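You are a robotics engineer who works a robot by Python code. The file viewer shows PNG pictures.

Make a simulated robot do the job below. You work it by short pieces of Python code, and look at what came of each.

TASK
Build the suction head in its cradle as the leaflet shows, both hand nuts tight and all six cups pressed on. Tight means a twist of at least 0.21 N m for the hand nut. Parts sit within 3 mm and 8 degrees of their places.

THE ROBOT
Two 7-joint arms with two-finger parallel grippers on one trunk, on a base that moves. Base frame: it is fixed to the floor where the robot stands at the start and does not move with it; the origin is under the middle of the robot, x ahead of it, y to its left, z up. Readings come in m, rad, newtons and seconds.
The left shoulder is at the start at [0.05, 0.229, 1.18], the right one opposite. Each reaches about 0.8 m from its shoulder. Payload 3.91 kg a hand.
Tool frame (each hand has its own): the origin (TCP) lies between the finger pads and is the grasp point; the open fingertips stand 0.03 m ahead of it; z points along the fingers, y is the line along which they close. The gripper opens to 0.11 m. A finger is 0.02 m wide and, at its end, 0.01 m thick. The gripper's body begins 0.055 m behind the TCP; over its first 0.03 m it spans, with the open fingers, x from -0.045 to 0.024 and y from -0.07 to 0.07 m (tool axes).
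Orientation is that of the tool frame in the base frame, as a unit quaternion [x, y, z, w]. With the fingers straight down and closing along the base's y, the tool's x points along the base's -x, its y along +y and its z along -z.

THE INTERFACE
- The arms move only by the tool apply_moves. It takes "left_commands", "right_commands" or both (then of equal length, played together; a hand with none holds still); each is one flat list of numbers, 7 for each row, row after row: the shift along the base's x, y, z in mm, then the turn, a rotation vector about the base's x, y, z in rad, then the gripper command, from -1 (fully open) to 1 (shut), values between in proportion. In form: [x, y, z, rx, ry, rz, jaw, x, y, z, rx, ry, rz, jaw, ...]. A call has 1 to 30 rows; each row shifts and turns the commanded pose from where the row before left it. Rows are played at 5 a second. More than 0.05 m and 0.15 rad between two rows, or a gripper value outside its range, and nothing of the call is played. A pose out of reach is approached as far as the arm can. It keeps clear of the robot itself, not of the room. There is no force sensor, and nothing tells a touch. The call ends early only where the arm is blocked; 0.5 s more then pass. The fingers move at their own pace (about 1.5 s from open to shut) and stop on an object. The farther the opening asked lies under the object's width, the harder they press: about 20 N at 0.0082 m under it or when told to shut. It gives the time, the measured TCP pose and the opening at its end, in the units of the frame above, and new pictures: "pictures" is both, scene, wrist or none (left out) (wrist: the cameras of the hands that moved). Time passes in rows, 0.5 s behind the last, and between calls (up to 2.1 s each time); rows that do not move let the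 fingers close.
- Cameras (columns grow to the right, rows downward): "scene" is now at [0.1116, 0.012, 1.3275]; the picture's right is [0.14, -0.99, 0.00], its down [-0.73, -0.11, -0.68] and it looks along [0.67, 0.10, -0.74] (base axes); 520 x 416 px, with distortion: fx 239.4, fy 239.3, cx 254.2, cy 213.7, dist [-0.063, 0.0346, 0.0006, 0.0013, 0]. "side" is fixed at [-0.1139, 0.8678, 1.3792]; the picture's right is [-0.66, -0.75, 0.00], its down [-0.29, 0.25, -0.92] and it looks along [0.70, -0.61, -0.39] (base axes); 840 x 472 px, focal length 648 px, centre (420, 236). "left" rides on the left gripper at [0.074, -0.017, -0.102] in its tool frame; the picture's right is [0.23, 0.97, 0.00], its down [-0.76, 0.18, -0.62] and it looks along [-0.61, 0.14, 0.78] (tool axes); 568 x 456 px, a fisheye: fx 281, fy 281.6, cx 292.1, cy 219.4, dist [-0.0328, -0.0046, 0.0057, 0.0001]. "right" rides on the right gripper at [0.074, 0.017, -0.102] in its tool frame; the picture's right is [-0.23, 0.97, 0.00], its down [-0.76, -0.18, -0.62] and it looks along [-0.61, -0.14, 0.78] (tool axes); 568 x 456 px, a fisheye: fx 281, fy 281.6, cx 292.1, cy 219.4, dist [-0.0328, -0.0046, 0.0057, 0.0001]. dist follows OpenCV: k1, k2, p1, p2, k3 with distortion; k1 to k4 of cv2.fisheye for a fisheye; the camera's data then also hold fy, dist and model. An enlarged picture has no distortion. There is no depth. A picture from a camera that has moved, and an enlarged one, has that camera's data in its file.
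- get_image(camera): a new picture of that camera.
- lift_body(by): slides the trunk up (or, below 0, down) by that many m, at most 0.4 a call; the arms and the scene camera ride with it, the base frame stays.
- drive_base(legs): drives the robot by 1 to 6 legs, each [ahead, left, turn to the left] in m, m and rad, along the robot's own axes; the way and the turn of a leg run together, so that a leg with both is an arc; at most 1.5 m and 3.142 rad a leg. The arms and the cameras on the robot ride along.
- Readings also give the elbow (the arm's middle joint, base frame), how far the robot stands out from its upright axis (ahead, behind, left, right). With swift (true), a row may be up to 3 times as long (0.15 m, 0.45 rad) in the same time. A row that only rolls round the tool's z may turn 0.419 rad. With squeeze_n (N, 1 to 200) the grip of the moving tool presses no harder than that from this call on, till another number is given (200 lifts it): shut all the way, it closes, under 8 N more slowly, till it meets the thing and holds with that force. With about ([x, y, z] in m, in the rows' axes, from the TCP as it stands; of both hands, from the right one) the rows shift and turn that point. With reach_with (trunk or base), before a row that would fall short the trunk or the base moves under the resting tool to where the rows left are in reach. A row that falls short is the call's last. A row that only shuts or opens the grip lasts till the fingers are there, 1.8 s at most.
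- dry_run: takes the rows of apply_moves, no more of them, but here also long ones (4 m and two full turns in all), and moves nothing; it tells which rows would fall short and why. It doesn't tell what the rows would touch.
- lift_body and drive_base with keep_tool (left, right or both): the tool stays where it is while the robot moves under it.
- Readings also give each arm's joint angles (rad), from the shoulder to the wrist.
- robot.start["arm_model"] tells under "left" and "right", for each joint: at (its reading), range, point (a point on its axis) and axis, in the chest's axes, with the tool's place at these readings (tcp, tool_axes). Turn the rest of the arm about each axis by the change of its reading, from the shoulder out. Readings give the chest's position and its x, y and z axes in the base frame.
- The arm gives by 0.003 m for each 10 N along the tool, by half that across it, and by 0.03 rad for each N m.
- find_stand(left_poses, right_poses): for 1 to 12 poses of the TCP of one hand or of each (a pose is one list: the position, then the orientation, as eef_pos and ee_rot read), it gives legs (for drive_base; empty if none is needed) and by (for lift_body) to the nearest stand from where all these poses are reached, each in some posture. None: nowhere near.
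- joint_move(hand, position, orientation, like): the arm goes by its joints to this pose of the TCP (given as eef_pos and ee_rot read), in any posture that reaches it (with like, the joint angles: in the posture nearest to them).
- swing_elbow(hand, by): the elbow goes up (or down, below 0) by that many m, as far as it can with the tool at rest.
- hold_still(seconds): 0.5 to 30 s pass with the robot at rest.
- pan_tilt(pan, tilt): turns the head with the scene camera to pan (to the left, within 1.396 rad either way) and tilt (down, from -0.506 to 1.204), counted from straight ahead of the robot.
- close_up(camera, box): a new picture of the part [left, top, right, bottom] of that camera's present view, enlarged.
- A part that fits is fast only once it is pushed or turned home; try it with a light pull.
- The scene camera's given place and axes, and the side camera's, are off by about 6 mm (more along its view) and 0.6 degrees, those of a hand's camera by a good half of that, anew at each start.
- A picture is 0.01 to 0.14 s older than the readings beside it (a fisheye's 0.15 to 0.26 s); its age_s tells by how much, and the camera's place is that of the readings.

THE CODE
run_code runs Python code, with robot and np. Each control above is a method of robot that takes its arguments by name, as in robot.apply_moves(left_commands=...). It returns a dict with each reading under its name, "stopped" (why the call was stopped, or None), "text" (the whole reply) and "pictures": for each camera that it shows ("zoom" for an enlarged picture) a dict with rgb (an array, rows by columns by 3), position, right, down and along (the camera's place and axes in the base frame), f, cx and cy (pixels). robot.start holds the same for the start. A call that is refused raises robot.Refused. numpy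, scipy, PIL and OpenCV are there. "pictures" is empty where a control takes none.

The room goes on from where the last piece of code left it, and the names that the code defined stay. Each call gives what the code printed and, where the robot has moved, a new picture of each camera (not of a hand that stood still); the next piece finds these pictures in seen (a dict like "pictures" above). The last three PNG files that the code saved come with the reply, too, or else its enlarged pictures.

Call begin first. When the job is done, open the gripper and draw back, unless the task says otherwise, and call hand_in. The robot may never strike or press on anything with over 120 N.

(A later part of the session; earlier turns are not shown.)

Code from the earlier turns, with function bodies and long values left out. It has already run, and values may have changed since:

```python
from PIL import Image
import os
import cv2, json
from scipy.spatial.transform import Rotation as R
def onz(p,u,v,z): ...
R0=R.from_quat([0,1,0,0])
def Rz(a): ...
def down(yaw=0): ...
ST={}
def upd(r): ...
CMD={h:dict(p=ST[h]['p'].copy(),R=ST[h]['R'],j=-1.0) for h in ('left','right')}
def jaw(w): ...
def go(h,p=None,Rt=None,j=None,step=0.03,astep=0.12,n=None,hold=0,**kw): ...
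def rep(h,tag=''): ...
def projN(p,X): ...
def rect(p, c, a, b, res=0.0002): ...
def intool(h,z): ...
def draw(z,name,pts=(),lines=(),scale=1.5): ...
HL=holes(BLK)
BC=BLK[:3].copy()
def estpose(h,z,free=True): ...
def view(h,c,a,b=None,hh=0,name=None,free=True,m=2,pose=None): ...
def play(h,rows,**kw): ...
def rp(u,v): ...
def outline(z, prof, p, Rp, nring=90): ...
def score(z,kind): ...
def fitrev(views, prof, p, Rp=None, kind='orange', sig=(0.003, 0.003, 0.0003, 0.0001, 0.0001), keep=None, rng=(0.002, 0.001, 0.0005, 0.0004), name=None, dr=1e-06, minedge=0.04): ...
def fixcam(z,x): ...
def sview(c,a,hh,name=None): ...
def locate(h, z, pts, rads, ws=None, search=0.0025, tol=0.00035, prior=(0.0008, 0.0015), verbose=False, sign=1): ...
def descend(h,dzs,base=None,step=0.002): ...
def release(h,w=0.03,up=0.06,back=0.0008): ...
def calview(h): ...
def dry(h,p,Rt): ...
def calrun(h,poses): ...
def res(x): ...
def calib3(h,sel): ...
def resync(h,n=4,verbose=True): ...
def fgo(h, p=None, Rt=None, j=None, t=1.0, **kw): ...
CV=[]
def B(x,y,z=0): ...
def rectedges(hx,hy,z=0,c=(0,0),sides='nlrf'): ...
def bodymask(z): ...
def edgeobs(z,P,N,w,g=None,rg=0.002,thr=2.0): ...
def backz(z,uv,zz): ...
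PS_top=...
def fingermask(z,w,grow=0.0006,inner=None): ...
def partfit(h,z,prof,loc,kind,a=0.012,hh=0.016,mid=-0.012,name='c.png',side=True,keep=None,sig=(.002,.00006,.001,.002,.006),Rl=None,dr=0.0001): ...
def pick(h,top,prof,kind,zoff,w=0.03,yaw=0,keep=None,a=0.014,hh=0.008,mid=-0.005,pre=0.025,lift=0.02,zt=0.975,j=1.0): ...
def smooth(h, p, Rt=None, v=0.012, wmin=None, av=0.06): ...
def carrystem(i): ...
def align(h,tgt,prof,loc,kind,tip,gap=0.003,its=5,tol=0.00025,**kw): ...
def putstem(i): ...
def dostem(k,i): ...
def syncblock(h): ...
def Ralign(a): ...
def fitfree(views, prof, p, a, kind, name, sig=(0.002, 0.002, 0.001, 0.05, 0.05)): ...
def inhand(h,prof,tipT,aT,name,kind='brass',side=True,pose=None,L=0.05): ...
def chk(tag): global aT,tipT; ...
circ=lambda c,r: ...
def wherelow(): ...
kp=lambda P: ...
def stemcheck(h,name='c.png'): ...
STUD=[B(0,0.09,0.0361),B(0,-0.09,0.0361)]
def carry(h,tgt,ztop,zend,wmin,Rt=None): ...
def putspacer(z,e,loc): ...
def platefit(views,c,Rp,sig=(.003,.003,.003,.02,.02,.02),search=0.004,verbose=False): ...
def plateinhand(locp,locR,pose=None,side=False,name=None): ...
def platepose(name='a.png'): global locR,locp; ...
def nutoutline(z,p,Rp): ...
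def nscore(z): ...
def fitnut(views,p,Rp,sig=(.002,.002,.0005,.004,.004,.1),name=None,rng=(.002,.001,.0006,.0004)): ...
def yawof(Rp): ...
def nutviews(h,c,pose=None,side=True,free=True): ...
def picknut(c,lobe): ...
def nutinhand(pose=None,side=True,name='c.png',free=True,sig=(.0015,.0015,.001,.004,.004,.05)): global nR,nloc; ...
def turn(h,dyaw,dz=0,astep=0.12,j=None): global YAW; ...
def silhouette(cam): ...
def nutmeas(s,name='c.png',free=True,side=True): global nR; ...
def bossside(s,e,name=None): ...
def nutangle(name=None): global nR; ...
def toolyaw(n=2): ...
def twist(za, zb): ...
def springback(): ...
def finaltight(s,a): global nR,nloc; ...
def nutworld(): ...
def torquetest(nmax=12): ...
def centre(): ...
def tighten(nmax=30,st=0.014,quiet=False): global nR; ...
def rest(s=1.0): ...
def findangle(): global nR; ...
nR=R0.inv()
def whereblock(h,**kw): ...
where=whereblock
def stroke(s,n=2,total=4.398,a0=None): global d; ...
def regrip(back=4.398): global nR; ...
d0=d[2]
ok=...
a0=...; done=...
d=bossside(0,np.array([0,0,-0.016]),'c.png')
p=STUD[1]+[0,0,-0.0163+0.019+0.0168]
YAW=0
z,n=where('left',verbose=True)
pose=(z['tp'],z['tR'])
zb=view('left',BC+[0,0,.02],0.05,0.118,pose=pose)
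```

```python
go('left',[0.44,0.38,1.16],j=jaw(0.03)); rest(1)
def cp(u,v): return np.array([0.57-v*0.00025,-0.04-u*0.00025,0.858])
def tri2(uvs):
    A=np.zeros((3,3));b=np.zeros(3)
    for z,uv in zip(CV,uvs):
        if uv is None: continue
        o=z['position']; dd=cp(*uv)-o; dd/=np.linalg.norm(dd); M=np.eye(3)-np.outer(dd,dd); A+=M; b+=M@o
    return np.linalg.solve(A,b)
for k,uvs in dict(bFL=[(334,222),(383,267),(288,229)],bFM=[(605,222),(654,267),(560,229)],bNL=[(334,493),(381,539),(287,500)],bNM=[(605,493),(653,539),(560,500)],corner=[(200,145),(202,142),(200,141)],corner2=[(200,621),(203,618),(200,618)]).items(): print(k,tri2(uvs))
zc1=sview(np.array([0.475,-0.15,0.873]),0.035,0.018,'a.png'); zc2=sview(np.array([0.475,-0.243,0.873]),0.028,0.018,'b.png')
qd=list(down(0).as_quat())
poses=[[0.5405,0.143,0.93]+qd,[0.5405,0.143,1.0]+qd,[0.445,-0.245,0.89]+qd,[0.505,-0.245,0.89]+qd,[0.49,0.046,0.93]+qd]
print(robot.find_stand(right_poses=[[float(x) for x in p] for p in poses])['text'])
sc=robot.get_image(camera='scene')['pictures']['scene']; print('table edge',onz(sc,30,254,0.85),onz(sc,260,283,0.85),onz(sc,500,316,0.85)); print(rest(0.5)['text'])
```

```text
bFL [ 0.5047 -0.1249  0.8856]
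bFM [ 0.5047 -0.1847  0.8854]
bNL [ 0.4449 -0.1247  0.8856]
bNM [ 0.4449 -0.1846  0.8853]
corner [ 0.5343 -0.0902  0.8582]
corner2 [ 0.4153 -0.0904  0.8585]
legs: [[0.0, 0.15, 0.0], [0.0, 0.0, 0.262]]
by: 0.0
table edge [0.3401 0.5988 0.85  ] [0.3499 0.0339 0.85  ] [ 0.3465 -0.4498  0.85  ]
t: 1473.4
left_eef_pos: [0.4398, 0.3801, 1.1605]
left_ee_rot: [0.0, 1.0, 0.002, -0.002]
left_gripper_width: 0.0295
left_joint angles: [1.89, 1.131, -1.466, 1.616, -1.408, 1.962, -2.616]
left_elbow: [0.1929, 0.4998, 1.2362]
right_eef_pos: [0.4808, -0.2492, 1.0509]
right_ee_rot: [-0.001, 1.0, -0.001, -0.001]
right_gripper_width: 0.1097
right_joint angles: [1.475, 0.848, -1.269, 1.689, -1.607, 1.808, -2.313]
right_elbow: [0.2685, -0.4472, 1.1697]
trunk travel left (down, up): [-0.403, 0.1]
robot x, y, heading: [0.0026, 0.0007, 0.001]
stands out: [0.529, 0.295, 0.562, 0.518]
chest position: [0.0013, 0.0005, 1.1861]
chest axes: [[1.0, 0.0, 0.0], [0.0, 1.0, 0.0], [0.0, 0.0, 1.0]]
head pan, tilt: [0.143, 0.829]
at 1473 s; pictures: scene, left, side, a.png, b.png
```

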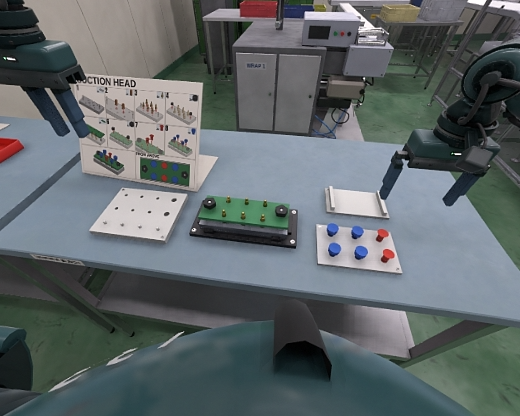

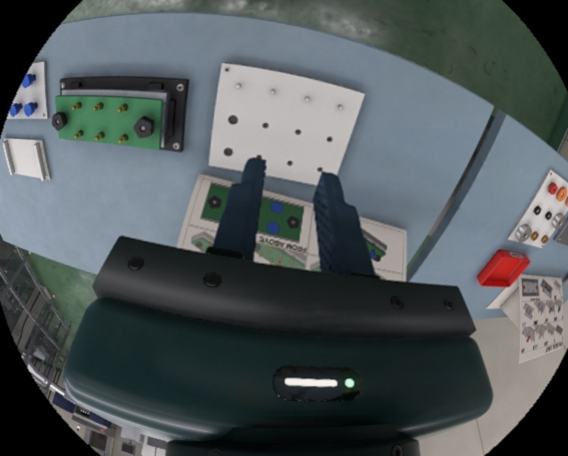

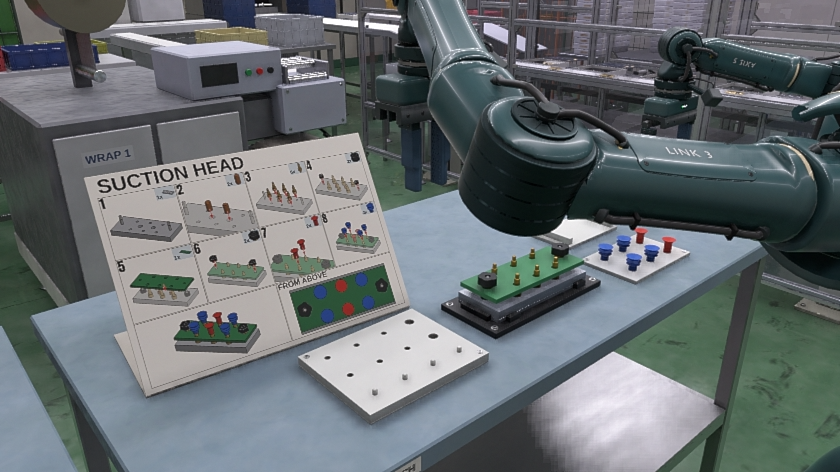

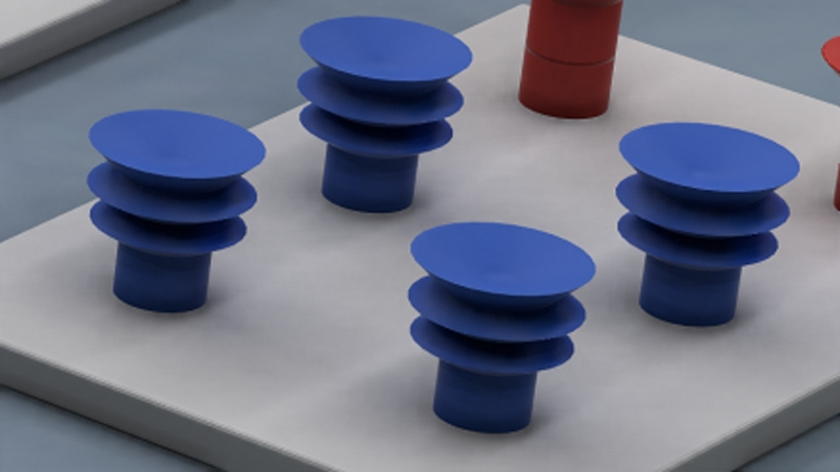

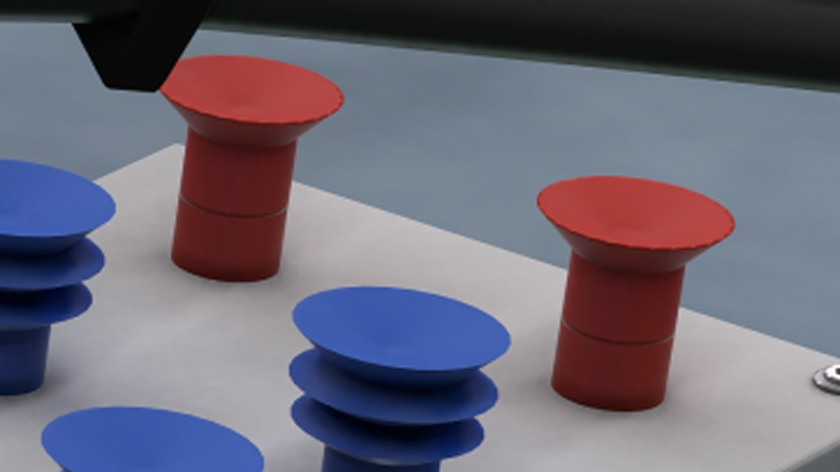

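```python
go('left',[0.42,0.25,1.17])
r=upd(robot.drive_base(legs=[[0.0,0.15,0.0]])); print(r['text']); rest(1.0)
for h in('left','right'): CMD[h]['p']=ST[h]['p'].copy(); CMD[h]['R']=ST[h]['R']
resync('right',4)
for p in poses: print(p[:3],dry('right',p[:3],down(0))['text'])
```

```text
t: 1477.1
left_eef_pos: [0.421, 0.398, 1.1715]
left_ee_rot: [-0.001, 1.0, -0.002, -0.001]
left_gripper_width: 0.0295
left_joint angles: [2.033, 0.925, -1.578, 1.787, -1.21, 1.861, -2.227]
left_elbow: [0.2336, 0.6131, 1.2702]
right_eef_pos: [0.4806, -0.1011, 1.0509]
right_ee_rot: [0.001, 1.0, -0.001, -0.001]
right_gripper_width: 0.1097
right_joint angles: [1.489, 0.845, -1.264, 1.684, -1.597, 1.824, -2.313]
right_elbow: [0.2705, -0.302, 1.1677]
trunk travel left (down, up): [-0.399, 0.104]
robot x, y, heading: [0.0025, 0.1461, -0.004]
stands out: [0.529, 0.295, 0.527, 0.517]
chest position: [0.0002, 0.1482, 1.1794]
chest axes: [[1.0, -0.001, 0.0], [0.001, 1.0, -0.0003], [0.0, 0.0003, 1.0]]
head pan, tilt: [0.145, 0.829]
resync [-0.3  1.   0. ] [ 0.3 -0.5 -0.6]
[0.5405, 0.143, 0.93] every row is in reach
[0.5405, 0.143, 1.0] every row is in reach
[0.445, -0.245, 0.89] every row is in reach
[0.505, -0.245, 0.89] every row is in reach
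[0.49, 0.046, 0.93] every row is in reach
at 1483 s; pictures: scene, right, left, side
```

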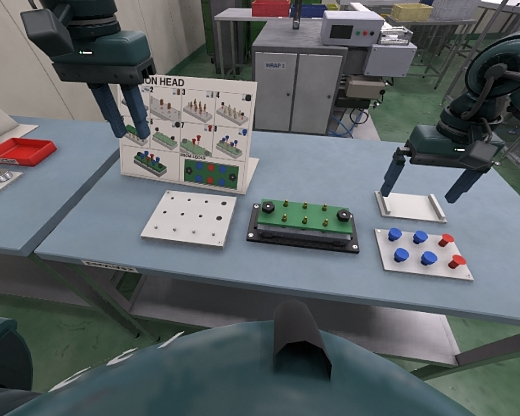

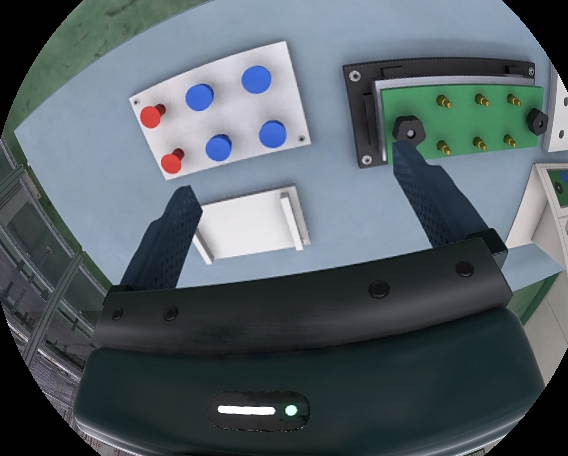

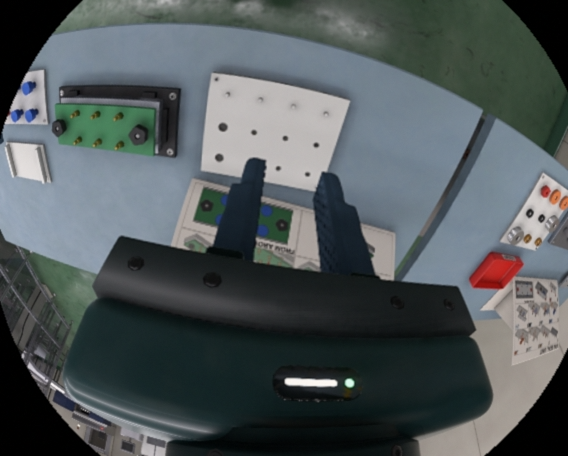

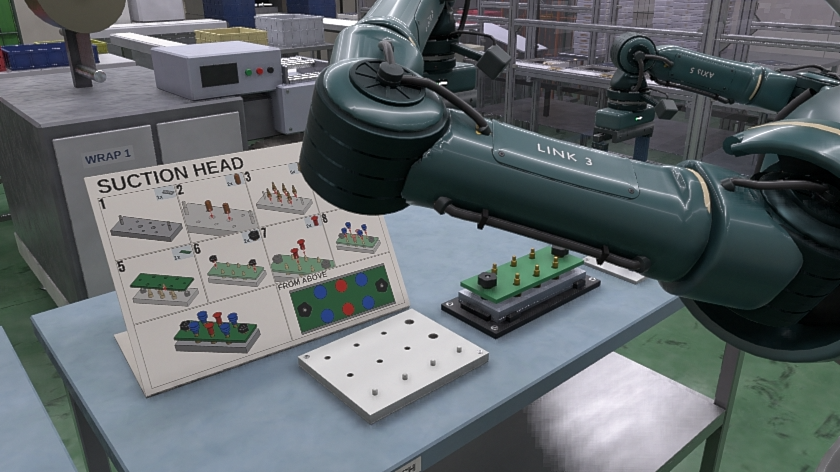

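```python
go('left',[0.44,0.33,1.26]); r=upd(robot.swing_elbow(hand='left',by=0.1)); print(ST['left']['el'])
go('right',[0.50,0.094,1.03]); SV=[]
for p,yaw in [([0.515,0.094,0.985],0),([0.515,0.094,0.985],-1.57),([0.515,0.094,0.985],-3.14),([0.50,0.094,0.985],0)]:
    fgo('right',p,down(yaw)); raw=robot.get_image(camera='right')['pictures']['right']; pose=estpose('right',raw)
    SV.append(view('right',BC+[0,0,.03],0.036,0.06,0.01,pose=pose)); 
    if yaw==0: wide=view('right',BC+[0,0,0],0.065,0.13,0.0,pose=pose)
Image.fromarray(rect(wide,BC,0.07,0.13,0.00025)).save('a.png')
zs=sview(BC+[0,0,0.035],0.04,0.012)
draw(zs,'c.png',pts=[HL[i]+[0,0,0.0375] for i in range(2,8)],scale=1.3)
ims=[]
for z in SV[:3]:
    draw(z,'t.png',pts=[HL[i]+[0,0,0.0375] for i in range(2,8)],scale=1); ims.append(np.array(Image.open('t.png')))
os.remove('t.png'); Image.fromarray(np.concatenate(ims,1)).save('b.png')
```

```text
[0.1756 0.4724 1.4452]
at 1505 s; pictures: scene, right, left, side, a.png, c.png, b.png
```

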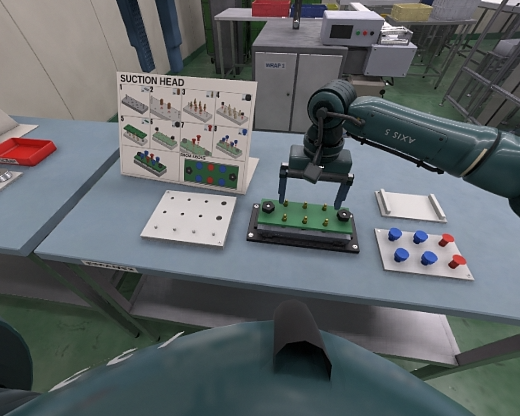

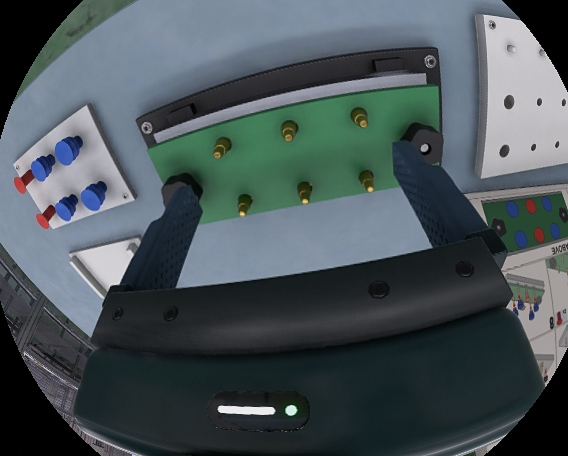

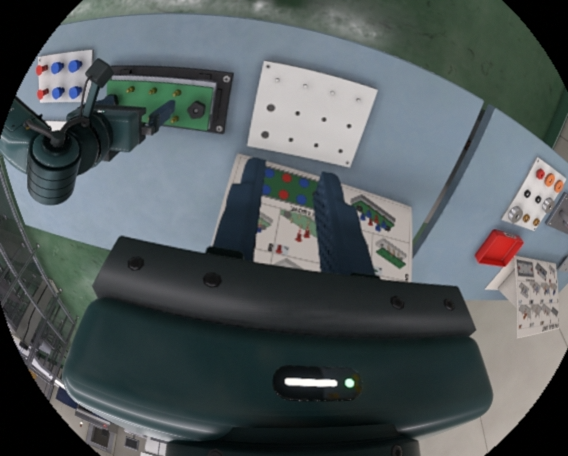

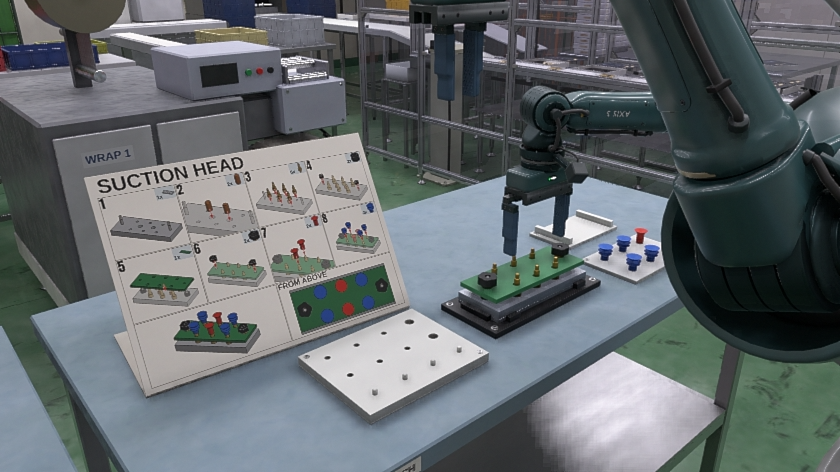

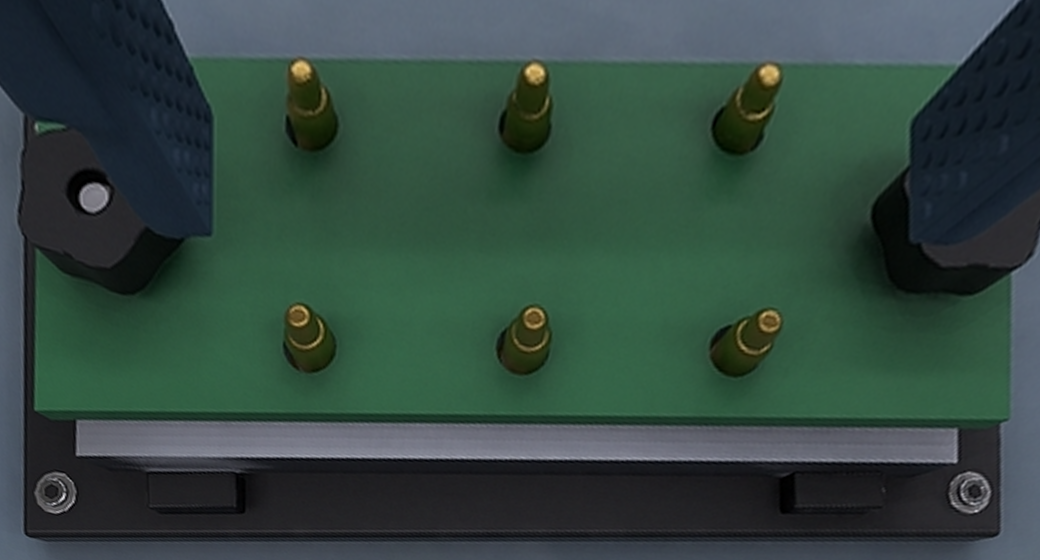

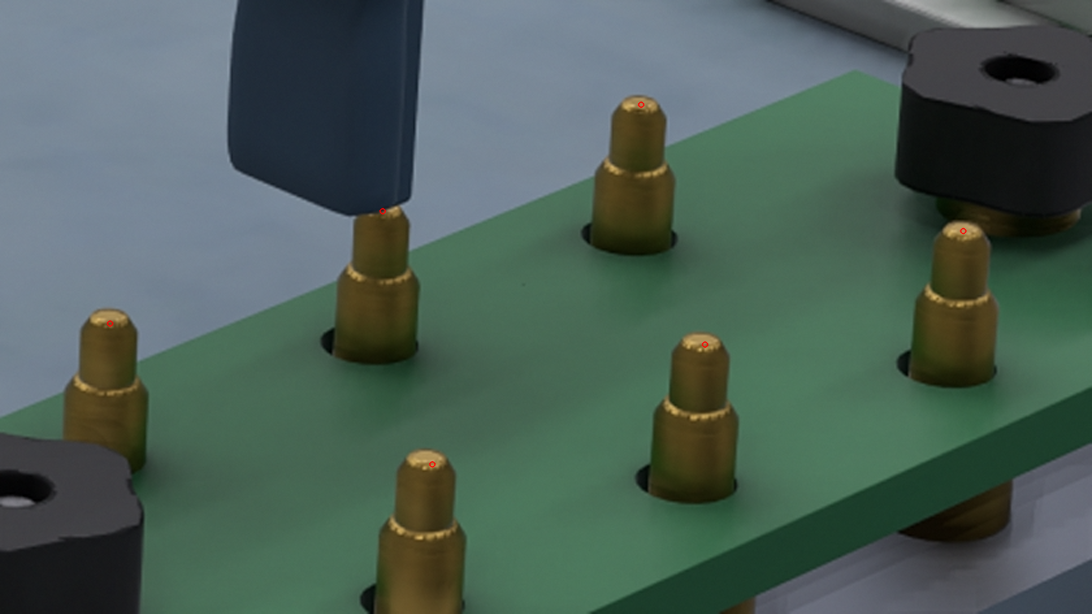

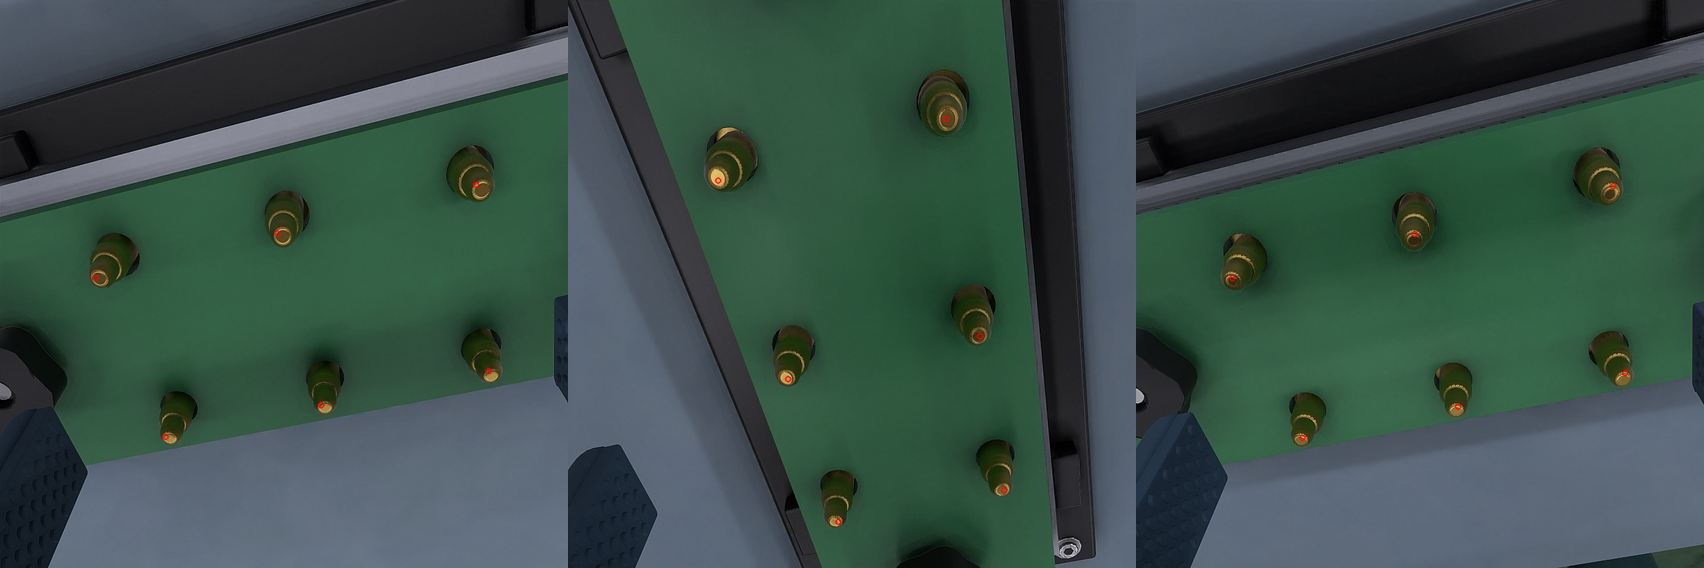

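```python
import inspect
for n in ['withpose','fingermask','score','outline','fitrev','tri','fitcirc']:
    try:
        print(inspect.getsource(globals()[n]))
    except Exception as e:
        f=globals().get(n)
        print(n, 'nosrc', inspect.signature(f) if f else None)
print(PS_top)
Image.fromarray(zc1['rgb']).save('a.png'); Image.fromarray(zc2['rgb']).save('b.png')
print(type(CV), len(CV))
```

```text
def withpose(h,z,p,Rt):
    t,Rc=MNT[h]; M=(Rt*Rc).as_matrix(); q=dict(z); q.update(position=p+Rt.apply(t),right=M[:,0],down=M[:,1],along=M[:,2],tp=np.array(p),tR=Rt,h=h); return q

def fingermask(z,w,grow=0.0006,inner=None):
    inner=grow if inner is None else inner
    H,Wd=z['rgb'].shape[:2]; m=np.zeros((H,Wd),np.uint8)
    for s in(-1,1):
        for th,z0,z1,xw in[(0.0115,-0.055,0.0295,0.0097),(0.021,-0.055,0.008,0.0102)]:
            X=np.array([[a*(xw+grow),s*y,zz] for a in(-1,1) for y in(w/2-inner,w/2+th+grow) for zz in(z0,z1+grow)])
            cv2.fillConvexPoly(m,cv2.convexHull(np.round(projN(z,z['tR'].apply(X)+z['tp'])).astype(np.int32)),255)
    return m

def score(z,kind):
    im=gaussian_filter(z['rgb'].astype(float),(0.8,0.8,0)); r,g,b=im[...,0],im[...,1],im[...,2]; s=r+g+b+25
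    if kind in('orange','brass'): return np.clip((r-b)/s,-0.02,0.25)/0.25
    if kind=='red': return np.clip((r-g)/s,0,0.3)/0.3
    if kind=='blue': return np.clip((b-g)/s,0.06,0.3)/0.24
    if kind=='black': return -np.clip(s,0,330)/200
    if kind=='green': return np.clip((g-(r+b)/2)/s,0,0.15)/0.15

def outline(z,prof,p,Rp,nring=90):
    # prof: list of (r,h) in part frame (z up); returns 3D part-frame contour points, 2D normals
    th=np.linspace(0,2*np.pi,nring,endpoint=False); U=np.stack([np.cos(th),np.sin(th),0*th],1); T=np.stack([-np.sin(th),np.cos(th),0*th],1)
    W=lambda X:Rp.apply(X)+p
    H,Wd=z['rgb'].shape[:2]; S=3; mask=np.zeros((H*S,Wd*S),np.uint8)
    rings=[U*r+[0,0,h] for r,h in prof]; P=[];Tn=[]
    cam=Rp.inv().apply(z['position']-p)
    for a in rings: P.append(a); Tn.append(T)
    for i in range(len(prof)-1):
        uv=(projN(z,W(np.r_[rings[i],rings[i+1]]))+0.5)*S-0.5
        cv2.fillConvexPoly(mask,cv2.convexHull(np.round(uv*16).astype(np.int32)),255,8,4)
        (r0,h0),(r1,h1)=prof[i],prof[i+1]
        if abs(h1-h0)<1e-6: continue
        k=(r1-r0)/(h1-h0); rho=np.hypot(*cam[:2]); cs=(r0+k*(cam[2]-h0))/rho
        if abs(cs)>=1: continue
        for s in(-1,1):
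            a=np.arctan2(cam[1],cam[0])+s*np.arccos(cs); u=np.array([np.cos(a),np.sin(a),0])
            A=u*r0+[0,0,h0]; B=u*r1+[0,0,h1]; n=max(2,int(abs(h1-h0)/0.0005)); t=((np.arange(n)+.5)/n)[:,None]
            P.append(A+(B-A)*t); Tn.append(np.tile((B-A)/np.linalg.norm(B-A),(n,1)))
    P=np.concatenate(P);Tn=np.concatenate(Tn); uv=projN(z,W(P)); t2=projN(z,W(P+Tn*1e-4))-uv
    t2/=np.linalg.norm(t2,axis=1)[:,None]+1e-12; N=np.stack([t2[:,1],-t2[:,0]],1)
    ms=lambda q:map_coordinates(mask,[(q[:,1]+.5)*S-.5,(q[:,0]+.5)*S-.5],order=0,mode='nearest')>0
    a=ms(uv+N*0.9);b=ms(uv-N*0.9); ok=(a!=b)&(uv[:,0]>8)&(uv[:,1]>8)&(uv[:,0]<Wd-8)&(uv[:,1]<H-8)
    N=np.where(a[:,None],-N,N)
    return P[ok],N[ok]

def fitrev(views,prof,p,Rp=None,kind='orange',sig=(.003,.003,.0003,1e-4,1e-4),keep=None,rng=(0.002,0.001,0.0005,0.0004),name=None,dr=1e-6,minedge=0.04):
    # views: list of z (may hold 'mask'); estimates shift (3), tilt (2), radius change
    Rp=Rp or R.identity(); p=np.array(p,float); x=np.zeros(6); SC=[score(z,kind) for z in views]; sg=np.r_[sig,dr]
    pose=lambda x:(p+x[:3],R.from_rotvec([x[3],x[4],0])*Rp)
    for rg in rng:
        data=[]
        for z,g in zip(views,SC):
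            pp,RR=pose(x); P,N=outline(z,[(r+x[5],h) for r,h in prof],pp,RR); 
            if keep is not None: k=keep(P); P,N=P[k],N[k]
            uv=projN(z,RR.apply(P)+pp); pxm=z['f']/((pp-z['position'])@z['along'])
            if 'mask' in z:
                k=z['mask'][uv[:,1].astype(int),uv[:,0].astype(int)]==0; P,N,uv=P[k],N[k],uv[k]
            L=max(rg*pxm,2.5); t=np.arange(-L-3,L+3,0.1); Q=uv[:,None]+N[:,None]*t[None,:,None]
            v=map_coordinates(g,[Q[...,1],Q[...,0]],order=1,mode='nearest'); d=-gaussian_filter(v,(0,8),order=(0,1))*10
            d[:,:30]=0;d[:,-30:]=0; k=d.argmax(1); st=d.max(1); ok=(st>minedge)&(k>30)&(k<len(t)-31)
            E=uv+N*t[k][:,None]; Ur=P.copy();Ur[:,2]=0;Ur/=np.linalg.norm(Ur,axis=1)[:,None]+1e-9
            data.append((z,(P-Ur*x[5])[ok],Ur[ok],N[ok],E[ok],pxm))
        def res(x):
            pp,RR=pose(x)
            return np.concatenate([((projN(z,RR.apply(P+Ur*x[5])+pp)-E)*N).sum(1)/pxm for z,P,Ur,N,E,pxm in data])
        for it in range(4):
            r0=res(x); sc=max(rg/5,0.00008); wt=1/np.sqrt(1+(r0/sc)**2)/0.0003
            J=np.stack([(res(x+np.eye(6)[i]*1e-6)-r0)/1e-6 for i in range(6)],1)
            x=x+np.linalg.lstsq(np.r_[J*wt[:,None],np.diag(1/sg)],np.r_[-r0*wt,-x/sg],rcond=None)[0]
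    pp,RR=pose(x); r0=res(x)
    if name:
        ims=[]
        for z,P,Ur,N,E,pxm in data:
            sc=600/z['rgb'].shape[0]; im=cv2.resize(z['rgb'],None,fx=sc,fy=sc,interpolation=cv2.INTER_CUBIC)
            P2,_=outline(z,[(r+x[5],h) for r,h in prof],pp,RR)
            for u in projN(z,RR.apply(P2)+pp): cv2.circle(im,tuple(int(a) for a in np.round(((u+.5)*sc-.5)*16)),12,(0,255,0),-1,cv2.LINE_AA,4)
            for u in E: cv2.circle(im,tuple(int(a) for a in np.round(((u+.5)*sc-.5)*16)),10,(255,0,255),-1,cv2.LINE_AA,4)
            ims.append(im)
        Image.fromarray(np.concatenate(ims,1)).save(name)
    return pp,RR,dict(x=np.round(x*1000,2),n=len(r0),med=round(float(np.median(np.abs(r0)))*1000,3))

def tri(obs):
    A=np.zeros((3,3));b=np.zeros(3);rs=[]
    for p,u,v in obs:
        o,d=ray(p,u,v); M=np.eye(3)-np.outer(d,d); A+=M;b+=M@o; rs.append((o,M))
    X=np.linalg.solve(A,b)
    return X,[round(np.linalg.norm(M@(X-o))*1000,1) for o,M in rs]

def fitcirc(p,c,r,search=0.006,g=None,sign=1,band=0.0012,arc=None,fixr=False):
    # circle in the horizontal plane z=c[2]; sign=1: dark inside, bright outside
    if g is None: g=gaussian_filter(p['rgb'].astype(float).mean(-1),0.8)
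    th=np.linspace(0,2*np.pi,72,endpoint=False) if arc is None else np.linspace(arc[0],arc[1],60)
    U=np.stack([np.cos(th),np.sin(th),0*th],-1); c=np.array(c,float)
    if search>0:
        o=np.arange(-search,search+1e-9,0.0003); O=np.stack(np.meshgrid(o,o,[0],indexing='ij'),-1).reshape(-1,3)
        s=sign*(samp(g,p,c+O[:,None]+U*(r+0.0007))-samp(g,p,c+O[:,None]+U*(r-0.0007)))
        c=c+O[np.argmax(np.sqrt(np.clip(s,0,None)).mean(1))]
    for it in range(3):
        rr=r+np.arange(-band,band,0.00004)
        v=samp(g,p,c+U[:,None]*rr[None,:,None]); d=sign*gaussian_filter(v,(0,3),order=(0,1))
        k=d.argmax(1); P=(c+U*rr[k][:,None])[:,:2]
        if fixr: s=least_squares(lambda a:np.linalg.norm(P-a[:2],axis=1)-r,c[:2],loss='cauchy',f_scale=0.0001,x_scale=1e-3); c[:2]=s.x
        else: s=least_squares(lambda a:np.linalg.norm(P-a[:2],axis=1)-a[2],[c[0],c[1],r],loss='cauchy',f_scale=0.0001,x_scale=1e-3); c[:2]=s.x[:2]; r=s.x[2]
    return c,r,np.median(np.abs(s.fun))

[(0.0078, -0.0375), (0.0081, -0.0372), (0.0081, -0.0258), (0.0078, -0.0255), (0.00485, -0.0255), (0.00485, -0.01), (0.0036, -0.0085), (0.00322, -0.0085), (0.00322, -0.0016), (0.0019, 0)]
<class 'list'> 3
at 1505 s; pictures: a.png, b.png
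```

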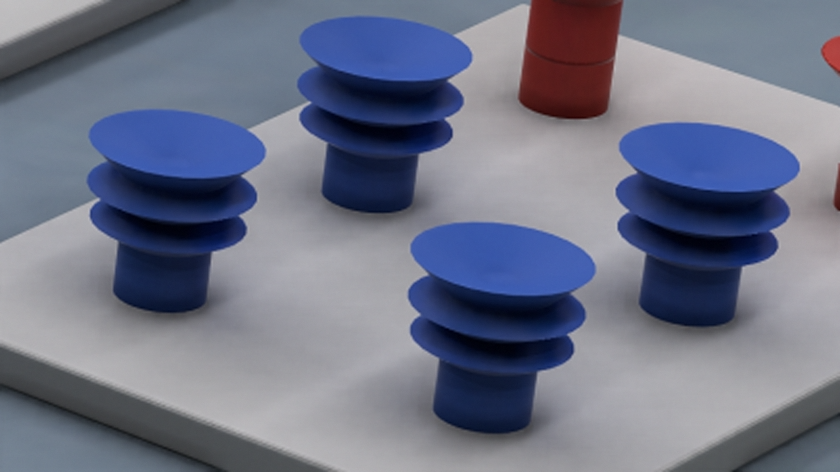

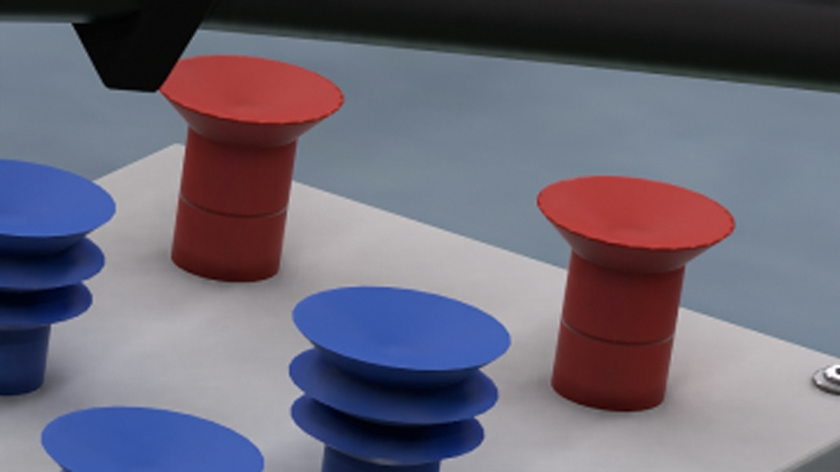

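```python
r=robot.get_image(camera='side')['pictures']['side']; Image.fromarray(r['rgb']).save('c.png')
CUPS={'b1':(0.5047,-0.1249),'b2':(0.5047,-0.1847),'b3':(0.4449,-0.1247),'b4':(0.4449,-0.1846),'r1':(0.5047,-0.2446),'r2':(0.4449,-0.2446)}
ZC=0.8855
PR=[(0.0074,-0.027),(0.0074,-0.008),(0.0128,-0.0005),(0.0128,0)]
PB=[(0.0074,-0.027),(0.0074,-0.0175),(0.0122,-0.0145),(0.008,-0.011),(0.0132,-0.0078),(0.008,-0.005),(0.0138,0)]
def ovl(z,items,name,scale=1.5):
    pts=[]
    im=cv2.resize(z['rgb'],None,fx=scale,fy=scale,interpolation=cv2.INTER_CUBIC)
    for prof,p,Rp in items:
        try:
            P,_=outline(z,prof,np.array(p),Rp)
        except Exception as e: continue
        if len(P)==0: continue
        for u in projN(z,Rp.apply(P)+p): cv2.circle(im,tuple(int(a) for a in np.round(((u+.5)*scale-.5)*16)),12,(0,255,0),-1,cv2.LINE_AA,4)
    Image.fromarray(im).save(name)
I3=R.identity()
items=[(PR if k[0]=='r' else PB,np.array([v[0],v[1],ZC]),I3) for k,v in CUPS.items()]
ovl(zc1,items,'a.png'); ovl(zc2,items,'b.png')
print([ (z['position'],z['rgb'].shape) for z in CV])
```

```text
[(array([ 0.4274, -0.1331,  1.089 ]), (568, 568, 3)), (array([ 0.5176, -0.0483,  1.0885]), (568, 568, 3)), (array([ 0.447 , -0.2192,  1.0885]), (568, 568, 3))]
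at 1505 s; pictures: c.png, a.png, b.png
```

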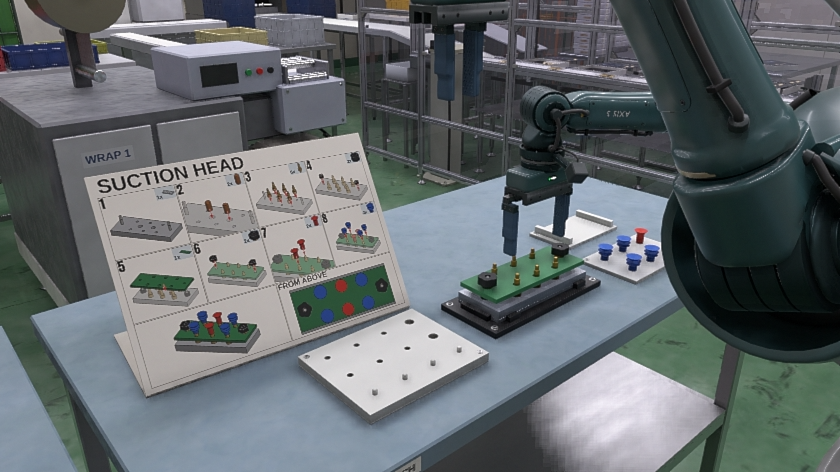

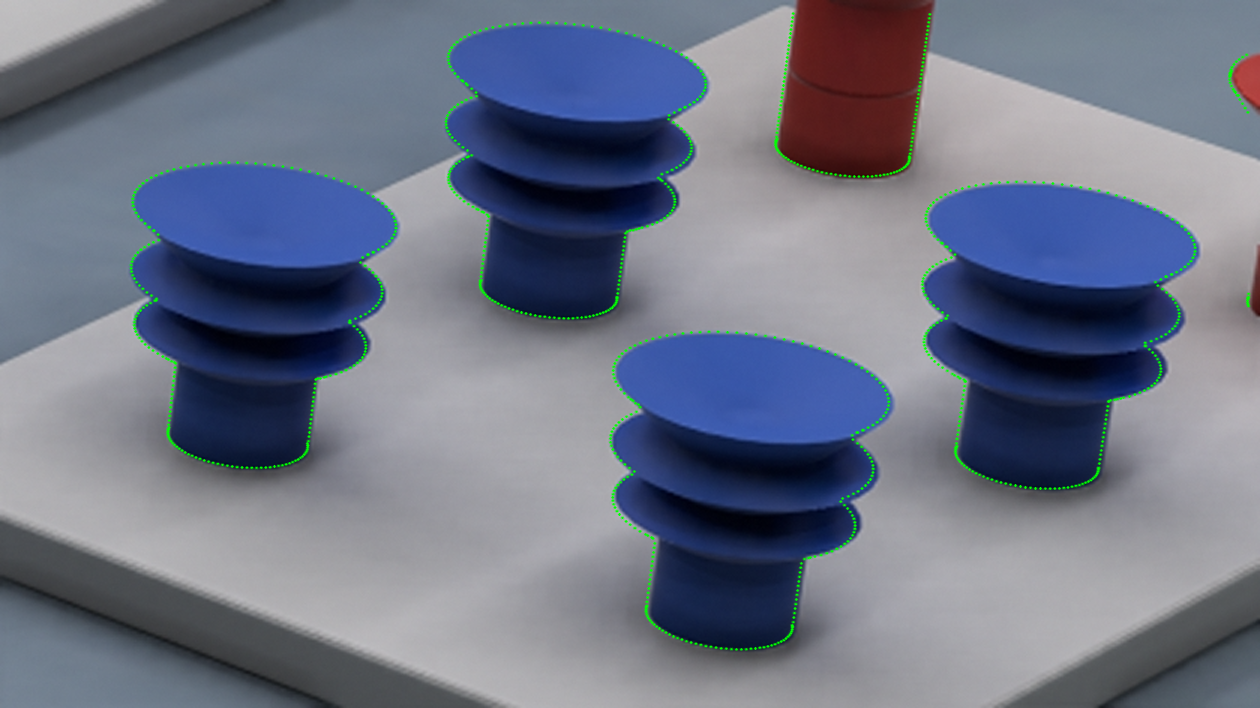

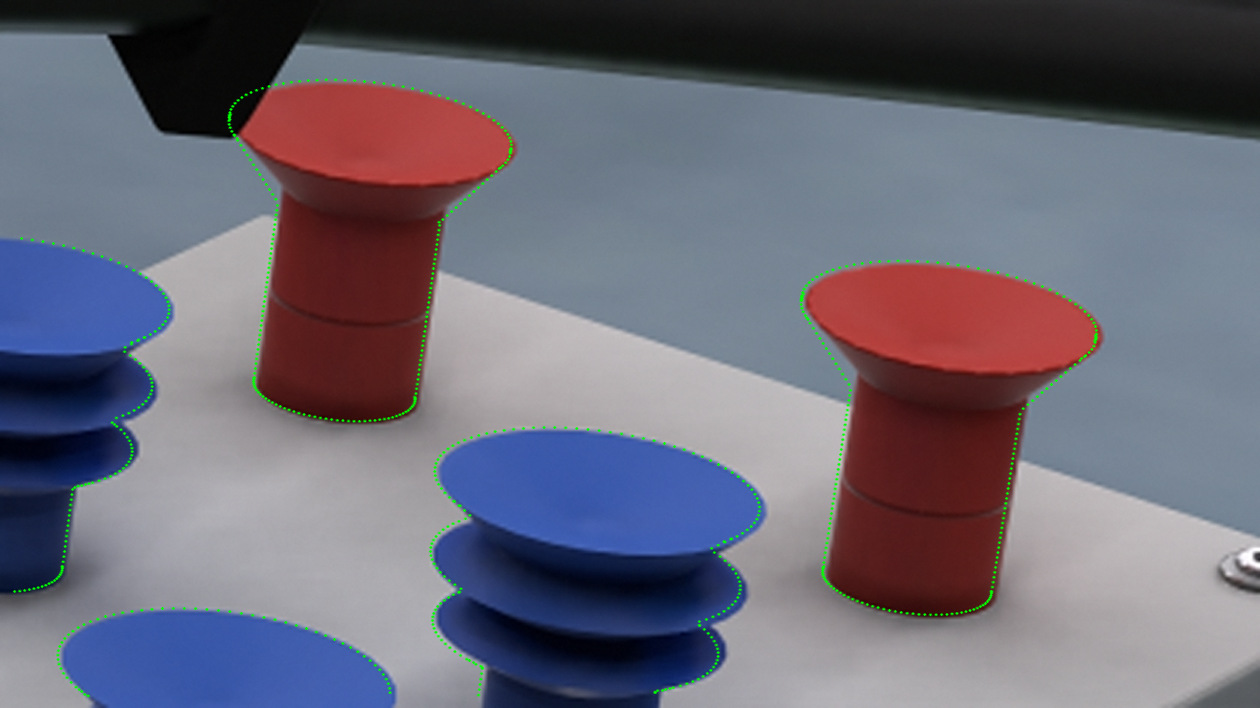

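```python
PR=[(0.0074,-0.027),(0.0074,-0.007),(0.0128,-0.0003),(0.0128,0)]
CP={}
for k,v in CUPS.items():
    prof=PR if k[0]=='r' else PB; p=np.array([v[0],v[1],ZC]); vs=[]
    for z in list(CV)+[zc1,zc2]:
        u=projN(z,p+[0,0,-0.012]); H,W=z['rgb'].shape[:2]
        if 30<u[0]<W-30 and 30<u[1]<H-30: vs.append(z)
    pp,RR,inf=fitrev(vs,prof,p,kind='red' if k[0]=='r' else 'blue',sig=(.002,.002,.001,.02,.02),dr=0.0003)
    CP[k]=pp; print(k,len(vs),np.round(pp,4),inf)
PT=[(0.00485,-0.016),(0.00485,-0.01),(0.0036,-0.0085),(0.00322,-0.0085),(0.00322,-0.0016),(0.0019,0)]
zs=sview(B(0,0,0.03),0.06,0.02)
TIP={}
for i in range(2,8):
    p=HL[i]+[0,0,0.0378]; out=[]
    pp,RR,inf=fitrev(list(SV)+[zs],PT,p,kind='brass',sig=(.002,.002,.001,.005,.005),keep=lambda P:P[:,2]>-0.0155,dr=0.0002)
    TIP[i]=pp; print(i,np.round(pp,4),inf)
    for z in list(SV)+[zs]:
        q,_,inf=fitrev([z],PT,pp,kind='brass',sig=(.002,.002,.00005,.001,.001),keep=lambda P:P[:,2]>-0.0155,dr=0.0001); out.append((list(np.round((q-pp)[:2]*1000,2)),inf['n']))
    print('   ',[(float(a[0]),float(a[1]),n) for a,n in out])
ovl(zs,[(PT,TIP[i],I3) for i in TIP],'a.png'); ovl(SV[0],[(PT,TIP[i],I3) for i in TIP],'b.png')
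```

```text
b1 4 [ 0.5049 -0.1251  0.8855] {'x': array([ 0.19, -0.15, -0.02,  7.58, 17.89, -0.11]), 'n': 572, 'med': 0.116}
b2 4 [ 0.5048 -0.1848  0.8854] {'x': array([ 0.11, -0.05, -0.14, -9.43,  9.79, -0.13]), 'n': 596, 'med': 0.126}
b3 4 [ 0.4451 -0.125   0.8855] {'x': array([ 0.23, -0.28, -0.03,  7.3 , 24.08, -0.14]), 'n': 534, 'med': 0.138}
b4 5 [ 0.4449 -0.185   0.8852] {'x': array([ 0.01, -0.36, -0.34, -8.18,  5.5 , -0.17]), 'n': 706, 'med': 0.116}
r1 4 [ 0.5047 -0.2446  0.8853] {'x': array([ -0.04,   0.02,  -0.16, -15.38,   4.3 ,  -0.07]), 'n': 860, 'med': 0.19}
r2 4 [ 0.4447 -0.2445  0.8852] {'x': array([ -0.18,   0.12,  -0.31, -20.86,   5.34,  -0.09]), 'n': 801, 'med': 0.159}
2 [0.5401 0.1421 0.9207] {'x': array([-0.03,  0.05,  0.81,  0.2 , -0.34, -0.16]), 'n': 551, 'med': 0.22}
    [(0.67, 0.61, 120), (0.75, 0.89, 53), (-0.08, -0.29, 113), (0.75, -0.01, 139), (0.03, 0.13, 174)]
3 [0.5396 0.0947 0.9205] {'x': array([-0.51,  0.62,  0.64, -0.33, -1.22, -0.19]), 'n': 524, 'med': 0.173}
    [(0.87, 0.53, 122), (0.12, 0.08, 103), (-0.14, -0.2, 96), (0.89, -0.08, 139), (-0.57, 0.68, 142)]
4 [0.5395 0.0473 0.9213] {'x': array([-0.62,  1.23,  1.39,  0.42,  0.22, -0.23]), 'n': 653, 'med': 0.235}
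    [(0.66, 0.34, 142), (-0.01, -0.07, 145), (-0.01, -0.17, 91), (0.42, -0.1, 150), (-1.18, 1.23, 170)]
5 [0.4906 0.1423 0.9208] {'x': array([ 0.44,  0.28,  0.92,  1.32,  0.36, -0.18]), 'n': 545, 'med': 0.2}
    [(0.47, 0.58, 94), (0.39, 0.5, 91), (-0.56, 0.27, 141), (0.32, -0.08, 104), (-0.02, 0.22, 172)]
6 [0.4901 0.0948 0.9208] {'x': array([-0.03,  0.74,  0.89, -1.01,  1.13, -0.19]), 'n': 552, 'med': 0.17}
    [(0.53, 0.55, 97), (0.03, 0.32, 115), (-0.44, -0.1, 122), (0.44, -0.09, 102), (-0.1, 0.05, 171)]
7 [0.4896 0.0472 0.9215] {'x': array([-0.53,  1.14,  1.6 ,  0.83,  0.6 , -0.23]), 'n': 592, 'med': 0.173}
    [(0.23, 0.69, 112), (-0.23, 0.12, 149), (-0.07, -0.11, 122), (0.07, 0.21, 117), (-0.33, 0.0, 141)]
at 1505 s; pictures: a.png, b.png
```

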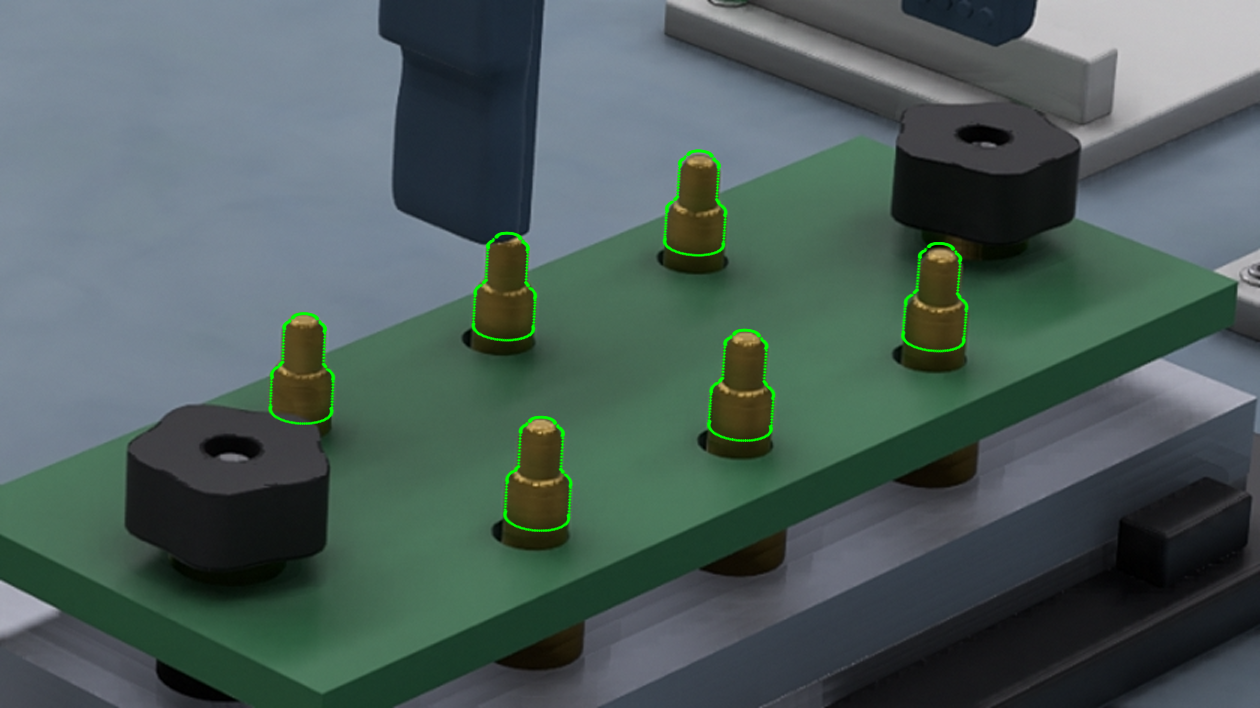

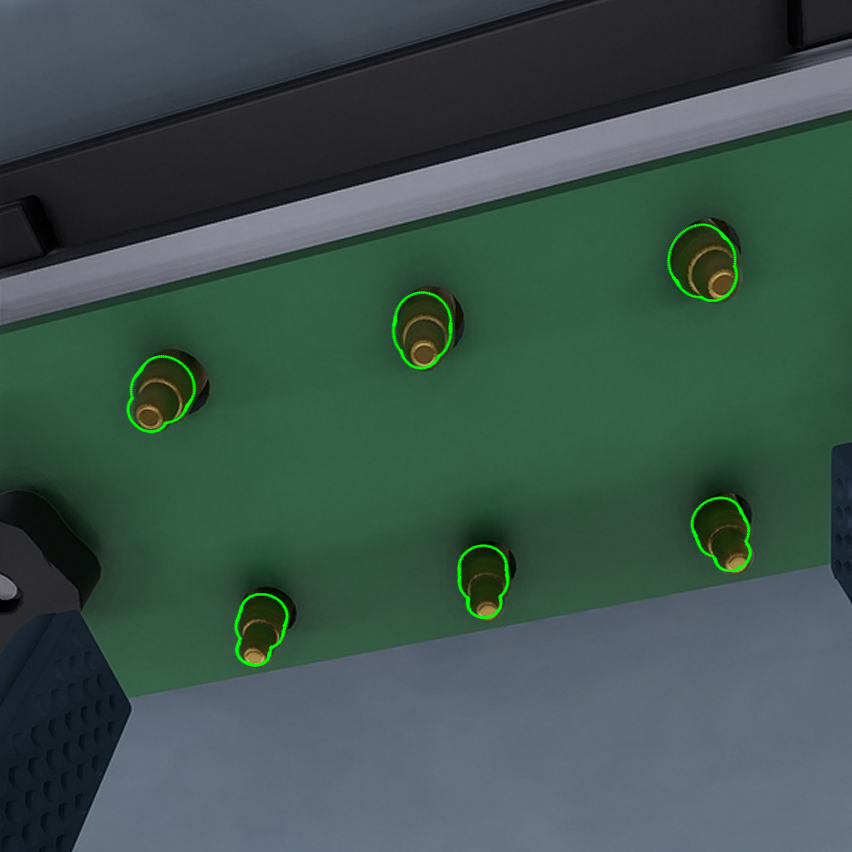

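```python
ims=[]
for z in SV[:4]:
    ims.append(np.concatenate([rect(z,HL[i]+[0,0,0.0377],0.006,0.006,0.00006) for i in range(2,8)],1))
Image.fromarray(np.concatenate(ims,0)).save('a.png')
print([z['position'] for z in SV])
PT2=[(0.00485,-0.02),(0.00485,-0.01),(0.0036,-0.0085),(0.00322,-0.0085),(0.00322,-0.0016),(0.0019,0)]
its=[]
for i in range(2,8):
    z=sview(HL[i]+[0,0,0.03],0.008,0.012)
    q,_,inf=fitrev([z],PT2,HL[i]+[0,0,0.0375],kind='brass',sig=(.002,.002,.00005,.001,.001),keep=lambda P:P[:,2]>-0.015,dr=0.0001,name='t%d.png'%i); print(i,np.round(q,4),inf)
    its.append(np.array(Image.open('t%d.png'%i).resize((533,300)))[:,166:366])
Image.fromarray(np.concatenate(its,1)).save('b.png'); Image.open('a.png').save('a.png')
```

```text
[array([0.4425, 0.1121, 1.0839]), array([0.5328, 0.1669, 1.084 ]), array([0.5869, 0.076 , 1.0841]), array([0.4266, 0.1116, 1.0833])]
2 [0.5416 0.1405 0.9196] {'x': array([ 1.44, -1.52,  0.  ,  0.01, -0.01, -0.02]), 'n': 154, 'med': 0.056}
3 [0.5401 0.0939 0.9196] {'x': array([ 0.03, -0.13,  0.  ,  0.01, -0.03, -0.02]), 'n': 112, 'med': 0.037}
4 [0.5406 0.0456 0.9196] {'x': array([ 0.47, -0.46,  0.  ,  0.01, -0.  , -0.03]), 'n': 147, 'med': 0.051}
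5 [0.4918 0.1409 0.9196] {'x': array([ 1.72, -1.16,  0.  ,  0.  ,  0.01, -0.02]), 'n': 149, 'med': 0.071}
6 [0.4913 0.0931 0.9196] {'x': array([ 1.19, -0.95,  0.  ,  0.01,  0.  , -0.03]), 'n': 151, 'med': 0.06}
7 [0.4898 0.0464 0.9196] {'x': array([-0.29,  0.33, -0.  , -0.01, -0.01, -0.01]), 'n': 94, 'med': 0.073}
at 1505 s; pictures: t7.png, b.png, a.png
```

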